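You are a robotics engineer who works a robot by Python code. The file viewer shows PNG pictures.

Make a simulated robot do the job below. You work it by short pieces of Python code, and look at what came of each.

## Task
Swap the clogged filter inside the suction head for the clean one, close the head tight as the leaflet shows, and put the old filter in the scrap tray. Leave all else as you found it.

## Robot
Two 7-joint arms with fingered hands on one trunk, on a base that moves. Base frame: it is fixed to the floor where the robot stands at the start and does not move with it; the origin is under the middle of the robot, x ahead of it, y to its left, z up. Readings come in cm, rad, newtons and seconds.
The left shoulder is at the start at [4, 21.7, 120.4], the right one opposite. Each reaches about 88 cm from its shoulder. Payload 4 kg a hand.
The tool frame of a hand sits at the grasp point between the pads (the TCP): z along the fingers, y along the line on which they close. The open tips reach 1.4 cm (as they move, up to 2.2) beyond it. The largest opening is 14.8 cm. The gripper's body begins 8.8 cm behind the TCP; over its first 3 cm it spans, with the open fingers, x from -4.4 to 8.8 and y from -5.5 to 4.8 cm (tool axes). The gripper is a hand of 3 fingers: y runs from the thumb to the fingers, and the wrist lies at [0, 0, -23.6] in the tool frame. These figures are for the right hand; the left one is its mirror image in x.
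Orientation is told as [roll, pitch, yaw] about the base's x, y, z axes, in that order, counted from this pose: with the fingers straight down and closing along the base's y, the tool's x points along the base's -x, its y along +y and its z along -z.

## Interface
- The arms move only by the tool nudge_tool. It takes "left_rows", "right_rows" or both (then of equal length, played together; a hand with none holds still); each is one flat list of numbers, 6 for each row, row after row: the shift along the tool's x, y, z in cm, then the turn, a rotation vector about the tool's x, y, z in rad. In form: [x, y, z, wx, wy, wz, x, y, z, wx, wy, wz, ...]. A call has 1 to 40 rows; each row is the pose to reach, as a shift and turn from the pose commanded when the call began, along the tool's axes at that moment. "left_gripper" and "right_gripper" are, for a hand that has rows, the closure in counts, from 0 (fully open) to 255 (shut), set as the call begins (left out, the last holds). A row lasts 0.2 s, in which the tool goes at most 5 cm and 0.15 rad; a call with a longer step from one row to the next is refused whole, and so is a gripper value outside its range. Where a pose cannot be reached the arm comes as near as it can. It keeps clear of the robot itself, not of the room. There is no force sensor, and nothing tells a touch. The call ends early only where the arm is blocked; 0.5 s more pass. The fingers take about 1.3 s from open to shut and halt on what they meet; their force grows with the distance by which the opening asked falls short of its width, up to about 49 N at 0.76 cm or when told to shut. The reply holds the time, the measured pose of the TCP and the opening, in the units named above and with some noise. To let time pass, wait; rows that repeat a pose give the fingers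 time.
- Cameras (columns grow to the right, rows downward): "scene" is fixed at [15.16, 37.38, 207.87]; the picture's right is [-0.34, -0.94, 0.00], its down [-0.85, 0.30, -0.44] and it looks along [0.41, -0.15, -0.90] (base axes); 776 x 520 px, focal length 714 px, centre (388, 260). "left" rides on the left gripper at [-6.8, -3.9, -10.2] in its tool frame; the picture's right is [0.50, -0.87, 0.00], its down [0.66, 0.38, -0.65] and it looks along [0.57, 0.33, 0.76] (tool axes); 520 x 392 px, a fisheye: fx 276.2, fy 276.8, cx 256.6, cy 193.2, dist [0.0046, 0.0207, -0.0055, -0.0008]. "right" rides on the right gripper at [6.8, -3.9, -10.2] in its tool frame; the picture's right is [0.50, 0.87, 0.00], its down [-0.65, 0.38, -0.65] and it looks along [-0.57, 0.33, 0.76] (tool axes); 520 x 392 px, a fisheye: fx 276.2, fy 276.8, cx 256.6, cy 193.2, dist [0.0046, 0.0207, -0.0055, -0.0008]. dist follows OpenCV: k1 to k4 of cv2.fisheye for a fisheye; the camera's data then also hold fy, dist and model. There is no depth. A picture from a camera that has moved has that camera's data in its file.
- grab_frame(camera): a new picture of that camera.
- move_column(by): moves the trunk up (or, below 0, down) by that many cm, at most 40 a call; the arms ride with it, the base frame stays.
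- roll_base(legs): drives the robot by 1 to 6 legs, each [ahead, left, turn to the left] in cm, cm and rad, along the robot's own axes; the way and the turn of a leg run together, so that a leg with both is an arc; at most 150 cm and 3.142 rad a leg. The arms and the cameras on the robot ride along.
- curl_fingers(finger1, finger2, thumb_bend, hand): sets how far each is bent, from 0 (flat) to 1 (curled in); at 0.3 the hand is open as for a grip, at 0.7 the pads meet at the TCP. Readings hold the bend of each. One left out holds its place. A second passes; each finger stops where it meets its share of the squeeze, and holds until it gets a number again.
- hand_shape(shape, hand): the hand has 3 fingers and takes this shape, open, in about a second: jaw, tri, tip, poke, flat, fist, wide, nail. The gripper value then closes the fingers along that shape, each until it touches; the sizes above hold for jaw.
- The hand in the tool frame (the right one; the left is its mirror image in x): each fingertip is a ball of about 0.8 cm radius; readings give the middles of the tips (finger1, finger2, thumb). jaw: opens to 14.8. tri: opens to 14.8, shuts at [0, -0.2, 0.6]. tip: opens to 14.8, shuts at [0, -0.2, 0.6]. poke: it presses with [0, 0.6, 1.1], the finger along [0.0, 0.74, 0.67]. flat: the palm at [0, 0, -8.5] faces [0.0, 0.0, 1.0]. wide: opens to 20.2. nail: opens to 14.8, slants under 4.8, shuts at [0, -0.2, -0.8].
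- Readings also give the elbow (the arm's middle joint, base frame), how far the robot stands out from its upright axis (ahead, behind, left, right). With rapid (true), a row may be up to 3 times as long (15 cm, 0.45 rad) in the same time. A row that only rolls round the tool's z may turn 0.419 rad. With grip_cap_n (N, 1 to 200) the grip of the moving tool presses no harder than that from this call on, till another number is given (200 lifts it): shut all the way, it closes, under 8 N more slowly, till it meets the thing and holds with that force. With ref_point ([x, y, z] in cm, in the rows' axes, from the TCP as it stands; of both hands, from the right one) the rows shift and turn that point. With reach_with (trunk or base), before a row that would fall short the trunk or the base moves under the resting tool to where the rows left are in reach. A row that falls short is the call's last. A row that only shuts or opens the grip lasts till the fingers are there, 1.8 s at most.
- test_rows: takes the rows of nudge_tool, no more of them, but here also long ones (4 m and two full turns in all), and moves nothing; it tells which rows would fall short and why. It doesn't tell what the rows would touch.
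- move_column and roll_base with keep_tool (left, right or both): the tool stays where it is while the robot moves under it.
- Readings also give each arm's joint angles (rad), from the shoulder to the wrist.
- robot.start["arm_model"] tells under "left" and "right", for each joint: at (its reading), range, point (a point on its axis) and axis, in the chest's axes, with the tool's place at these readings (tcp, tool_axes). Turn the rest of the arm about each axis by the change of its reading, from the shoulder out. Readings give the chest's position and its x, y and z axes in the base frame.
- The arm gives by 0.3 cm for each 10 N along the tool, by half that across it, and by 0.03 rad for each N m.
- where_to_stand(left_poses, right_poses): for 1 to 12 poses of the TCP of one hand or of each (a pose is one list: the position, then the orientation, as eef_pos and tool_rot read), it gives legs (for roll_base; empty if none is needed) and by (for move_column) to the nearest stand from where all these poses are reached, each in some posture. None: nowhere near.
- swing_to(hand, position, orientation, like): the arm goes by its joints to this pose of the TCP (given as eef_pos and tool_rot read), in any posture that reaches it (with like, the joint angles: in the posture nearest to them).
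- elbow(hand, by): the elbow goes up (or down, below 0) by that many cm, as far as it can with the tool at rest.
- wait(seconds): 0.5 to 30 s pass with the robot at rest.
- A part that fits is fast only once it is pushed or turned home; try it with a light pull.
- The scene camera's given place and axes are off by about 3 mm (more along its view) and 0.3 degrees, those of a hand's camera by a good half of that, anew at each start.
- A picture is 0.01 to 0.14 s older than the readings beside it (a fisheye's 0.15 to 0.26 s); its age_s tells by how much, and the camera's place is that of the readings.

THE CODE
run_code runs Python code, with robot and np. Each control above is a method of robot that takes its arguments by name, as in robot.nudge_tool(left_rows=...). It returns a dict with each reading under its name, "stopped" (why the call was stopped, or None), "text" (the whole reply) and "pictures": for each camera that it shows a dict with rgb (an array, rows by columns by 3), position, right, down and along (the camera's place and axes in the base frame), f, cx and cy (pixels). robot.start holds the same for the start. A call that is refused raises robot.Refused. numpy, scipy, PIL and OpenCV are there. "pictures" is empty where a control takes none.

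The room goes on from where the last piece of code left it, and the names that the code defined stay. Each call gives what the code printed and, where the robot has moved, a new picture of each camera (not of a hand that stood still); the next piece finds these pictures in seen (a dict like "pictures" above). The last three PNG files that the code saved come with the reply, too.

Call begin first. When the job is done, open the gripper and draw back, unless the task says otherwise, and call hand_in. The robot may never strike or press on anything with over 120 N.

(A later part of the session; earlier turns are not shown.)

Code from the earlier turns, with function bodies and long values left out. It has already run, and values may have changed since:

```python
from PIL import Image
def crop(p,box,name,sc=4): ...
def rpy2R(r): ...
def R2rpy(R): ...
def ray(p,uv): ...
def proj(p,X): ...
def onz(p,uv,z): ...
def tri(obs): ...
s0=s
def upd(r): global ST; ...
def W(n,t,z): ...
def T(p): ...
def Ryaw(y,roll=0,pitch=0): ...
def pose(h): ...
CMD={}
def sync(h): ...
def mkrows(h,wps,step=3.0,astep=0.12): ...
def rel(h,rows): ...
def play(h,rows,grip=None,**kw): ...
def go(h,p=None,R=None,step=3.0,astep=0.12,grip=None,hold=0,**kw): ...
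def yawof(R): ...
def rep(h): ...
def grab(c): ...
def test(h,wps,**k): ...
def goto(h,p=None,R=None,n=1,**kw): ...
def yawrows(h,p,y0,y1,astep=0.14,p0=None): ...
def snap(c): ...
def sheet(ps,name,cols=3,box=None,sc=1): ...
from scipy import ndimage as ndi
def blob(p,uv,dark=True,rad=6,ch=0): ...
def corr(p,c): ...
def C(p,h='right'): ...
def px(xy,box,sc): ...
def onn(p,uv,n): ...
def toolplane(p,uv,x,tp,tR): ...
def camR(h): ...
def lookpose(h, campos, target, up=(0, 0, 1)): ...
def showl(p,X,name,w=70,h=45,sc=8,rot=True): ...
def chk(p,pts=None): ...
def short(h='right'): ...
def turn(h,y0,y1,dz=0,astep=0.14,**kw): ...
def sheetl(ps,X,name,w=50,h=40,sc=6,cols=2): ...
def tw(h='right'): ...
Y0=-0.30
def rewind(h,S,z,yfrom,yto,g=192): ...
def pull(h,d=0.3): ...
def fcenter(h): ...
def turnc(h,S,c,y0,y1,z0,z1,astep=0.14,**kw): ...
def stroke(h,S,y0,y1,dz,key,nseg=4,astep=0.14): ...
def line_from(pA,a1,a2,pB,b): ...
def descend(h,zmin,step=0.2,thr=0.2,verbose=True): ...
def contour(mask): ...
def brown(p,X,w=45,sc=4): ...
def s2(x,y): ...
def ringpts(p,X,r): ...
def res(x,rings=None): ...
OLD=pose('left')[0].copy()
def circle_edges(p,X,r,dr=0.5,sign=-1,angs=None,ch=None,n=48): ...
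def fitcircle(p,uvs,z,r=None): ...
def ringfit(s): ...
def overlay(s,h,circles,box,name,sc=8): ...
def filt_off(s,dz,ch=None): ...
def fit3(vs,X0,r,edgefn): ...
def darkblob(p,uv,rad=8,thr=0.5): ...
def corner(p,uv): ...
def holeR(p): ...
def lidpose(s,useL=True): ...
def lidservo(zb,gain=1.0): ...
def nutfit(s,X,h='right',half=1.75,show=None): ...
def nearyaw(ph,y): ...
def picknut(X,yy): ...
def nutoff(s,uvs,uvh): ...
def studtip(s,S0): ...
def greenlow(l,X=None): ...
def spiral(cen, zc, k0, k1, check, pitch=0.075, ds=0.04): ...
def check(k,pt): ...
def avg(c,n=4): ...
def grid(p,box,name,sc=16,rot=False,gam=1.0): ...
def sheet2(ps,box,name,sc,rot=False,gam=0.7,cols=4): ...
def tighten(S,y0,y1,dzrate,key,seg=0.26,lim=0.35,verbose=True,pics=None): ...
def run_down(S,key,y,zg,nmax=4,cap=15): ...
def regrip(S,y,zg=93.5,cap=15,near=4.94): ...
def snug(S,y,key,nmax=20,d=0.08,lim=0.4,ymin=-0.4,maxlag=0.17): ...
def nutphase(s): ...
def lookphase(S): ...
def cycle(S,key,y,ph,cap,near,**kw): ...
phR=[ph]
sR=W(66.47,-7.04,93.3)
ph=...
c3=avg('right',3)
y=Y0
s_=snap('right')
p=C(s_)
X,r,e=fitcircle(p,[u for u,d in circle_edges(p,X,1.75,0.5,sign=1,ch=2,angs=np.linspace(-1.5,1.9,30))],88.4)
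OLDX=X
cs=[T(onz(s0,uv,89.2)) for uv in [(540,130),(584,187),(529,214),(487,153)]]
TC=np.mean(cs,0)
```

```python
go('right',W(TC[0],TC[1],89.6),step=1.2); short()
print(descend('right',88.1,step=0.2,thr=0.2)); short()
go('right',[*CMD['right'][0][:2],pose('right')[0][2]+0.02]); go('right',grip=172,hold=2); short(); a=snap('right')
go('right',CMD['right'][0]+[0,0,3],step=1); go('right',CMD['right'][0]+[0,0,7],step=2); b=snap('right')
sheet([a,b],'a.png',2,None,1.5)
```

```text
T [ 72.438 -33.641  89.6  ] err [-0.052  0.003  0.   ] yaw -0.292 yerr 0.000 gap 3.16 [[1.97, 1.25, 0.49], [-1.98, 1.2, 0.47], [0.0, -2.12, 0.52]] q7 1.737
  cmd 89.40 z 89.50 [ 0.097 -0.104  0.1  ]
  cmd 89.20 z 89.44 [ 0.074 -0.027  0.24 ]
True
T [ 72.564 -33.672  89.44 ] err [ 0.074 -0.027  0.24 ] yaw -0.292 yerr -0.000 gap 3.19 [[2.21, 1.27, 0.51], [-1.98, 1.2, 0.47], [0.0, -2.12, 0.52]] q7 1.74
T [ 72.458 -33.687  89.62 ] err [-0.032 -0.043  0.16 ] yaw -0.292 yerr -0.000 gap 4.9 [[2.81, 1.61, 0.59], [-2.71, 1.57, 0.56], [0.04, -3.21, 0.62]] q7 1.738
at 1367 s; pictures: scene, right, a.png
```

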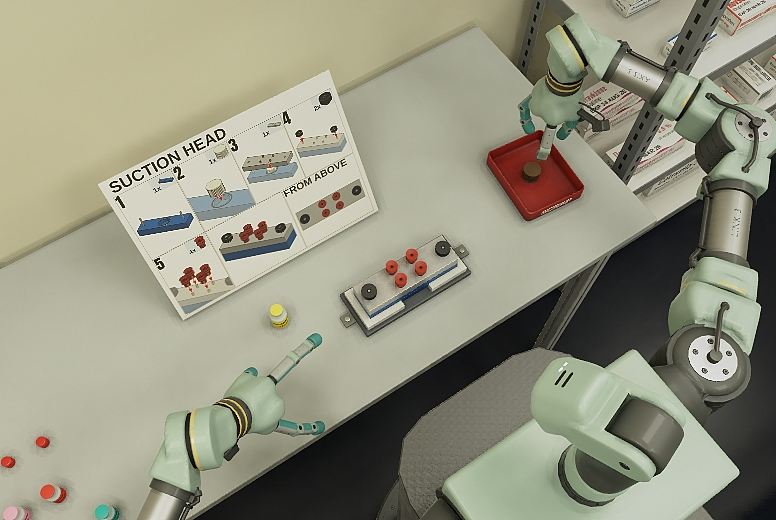

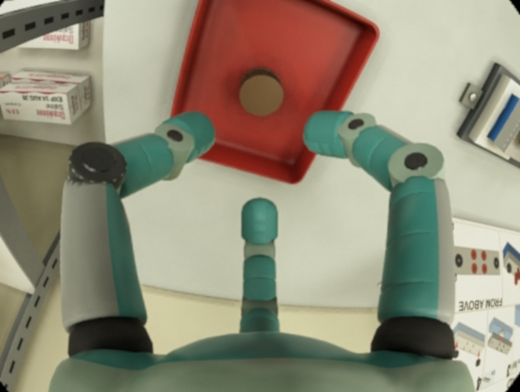

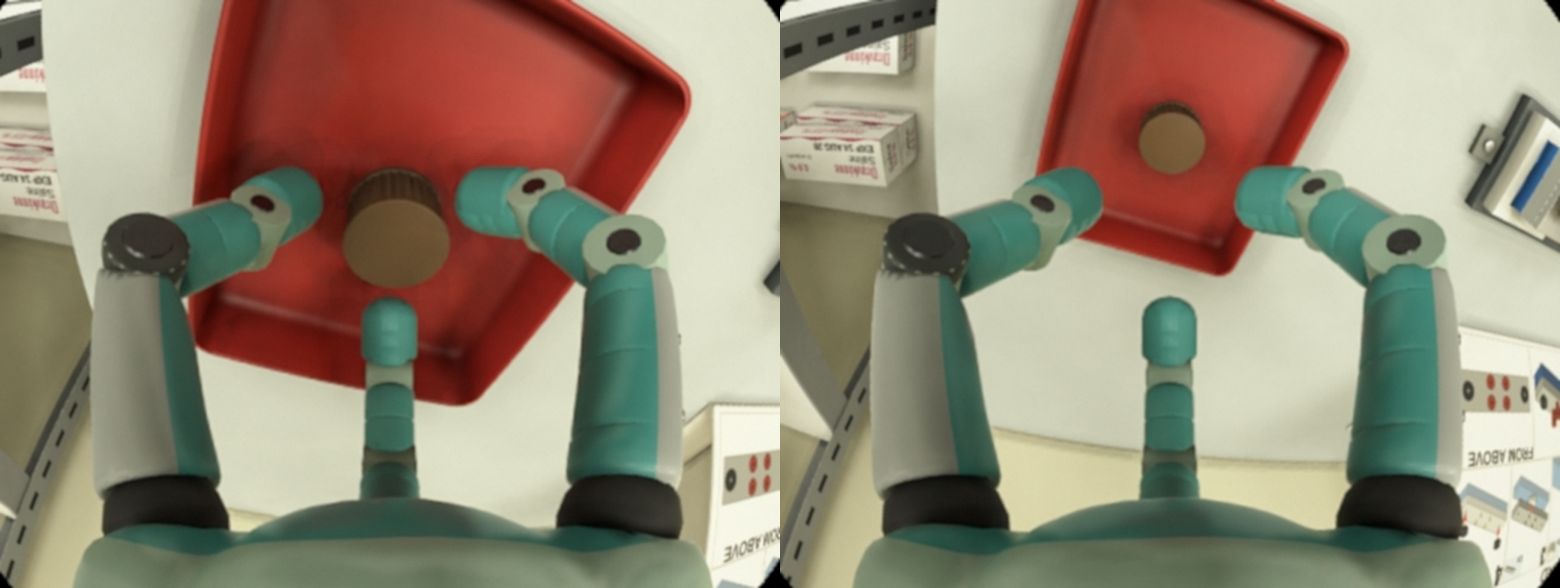

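```python
sync('right'); sync('left')
go('right',W(55,-18,108),Ryaw(0),step=2.5); go('right',grip=0,hold=2)
p,R=CMD['left']
play('left',mkrows('left',[(p+[0,0,8],R),(W(55,36,108),Ryaw(2.4))])); rep('left'); rep('right')
upd(robot.wait(seconds=2))
f=grab('scene')
d=np.abs(ndi.gaussian_filter(f['rgb'].astype(float)-s0['rgb'].astype(float),(1,1,0))).max(2)
Image.fromarray(np.clip(d*4,0,255).astype(np.uint8)).resize((1164,780)).save('a.png')
sheet([s0,f],'b.png',2,(320,210,490,350),4.5)
```

```text
left T [ 54.961  35.992 108.03 ] err [-0.039 -0.008  0.03 ] rerr [-0.002  0.003  0.007] yaw 2.407 gap 14.8 bend [0.3, 0.3, 0.3] 
   q [1.655, 1.077, -1.26, 2.286, -2.129, 2.311, 1.239] elb [ 43.363  60.218 123.73 ] t 1374.9
right T [ 55.282 -18.069 107.97 ] err [ 0.282 -0.069 -0.03 ] rerr [ 0.     0.001 -0.001] yaw -0.001 gap 14.63 bend [0.3, 0.3, 0.31] 
   q [1.672, 1.014, -1.279, 2.292, -2.107, 2.285, 2.068] elb [ 45.315 -43.25  124.3  ] t 1374.9
at 1377 s; pictures: scene, right, left, a.png, b.png
```

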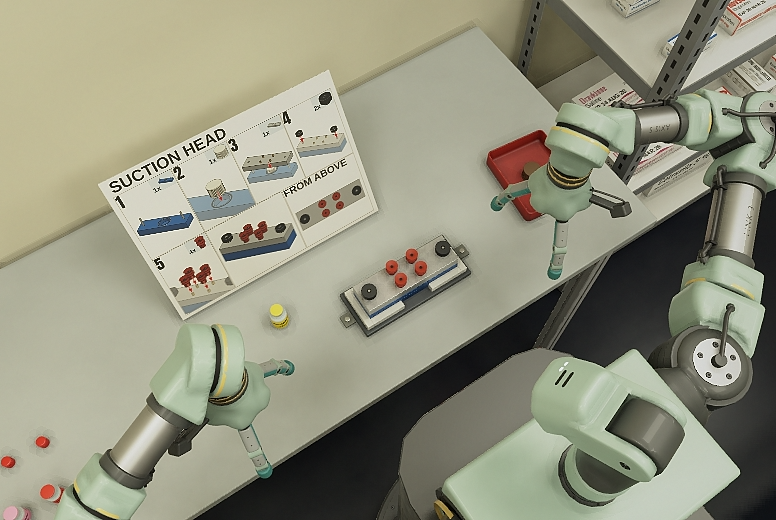

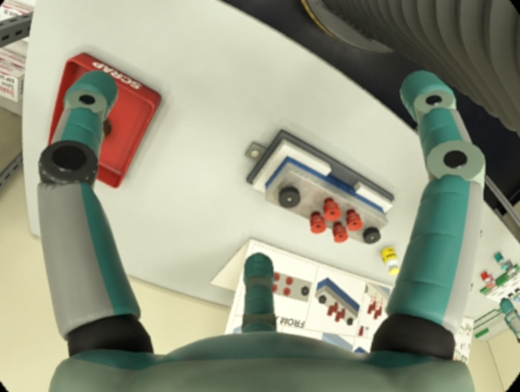

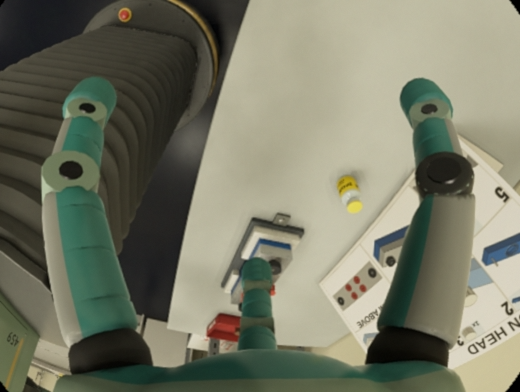

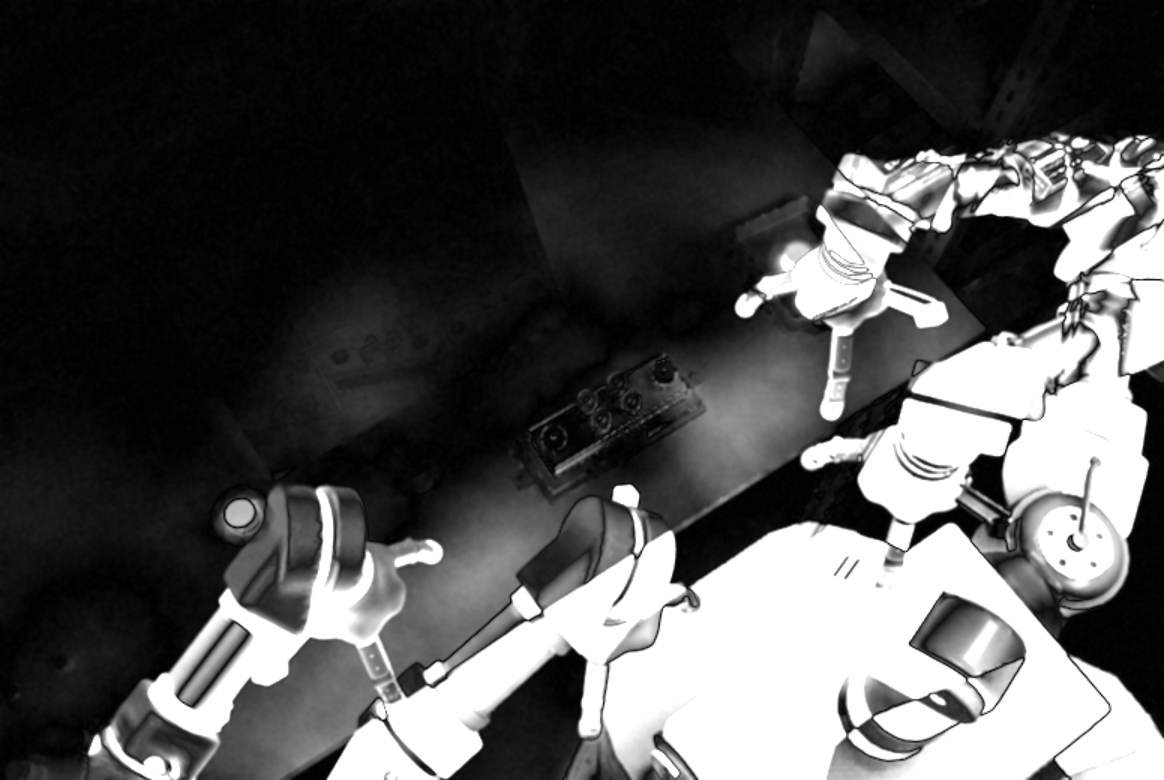

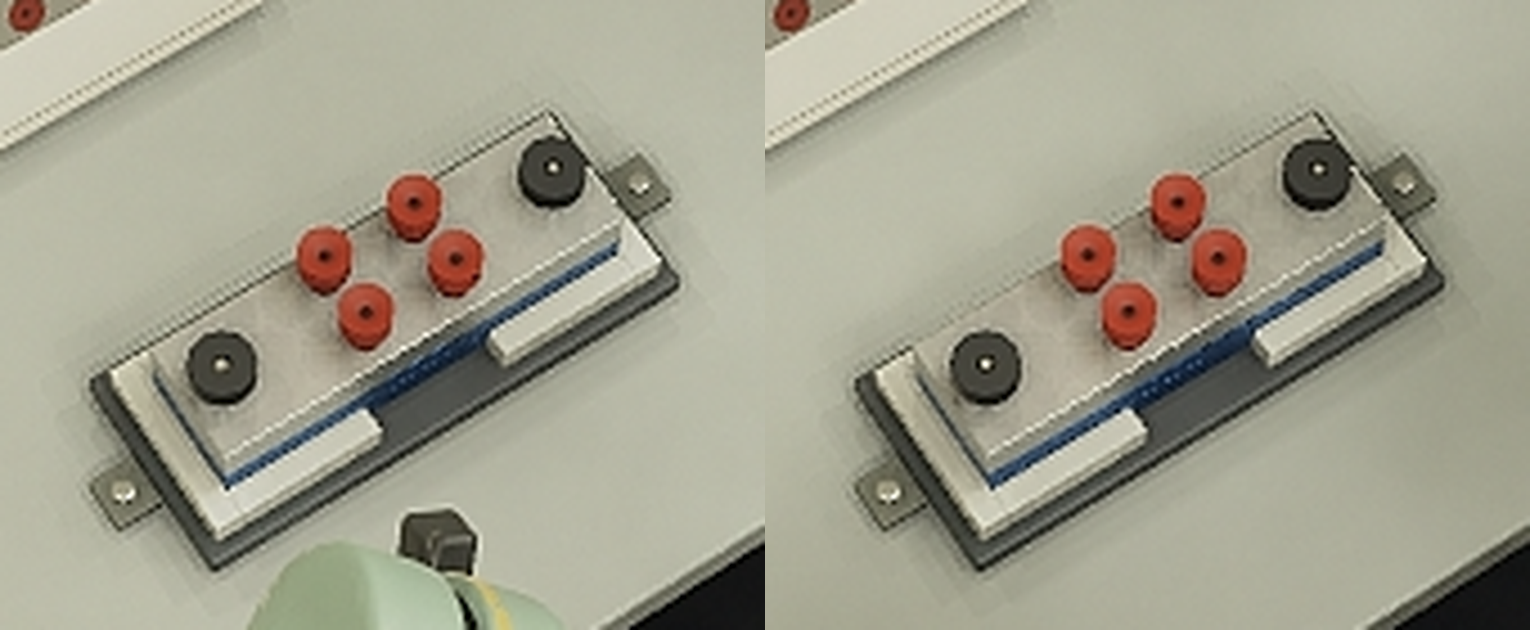

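Request:
hand_in()

```text
Handed in.
```

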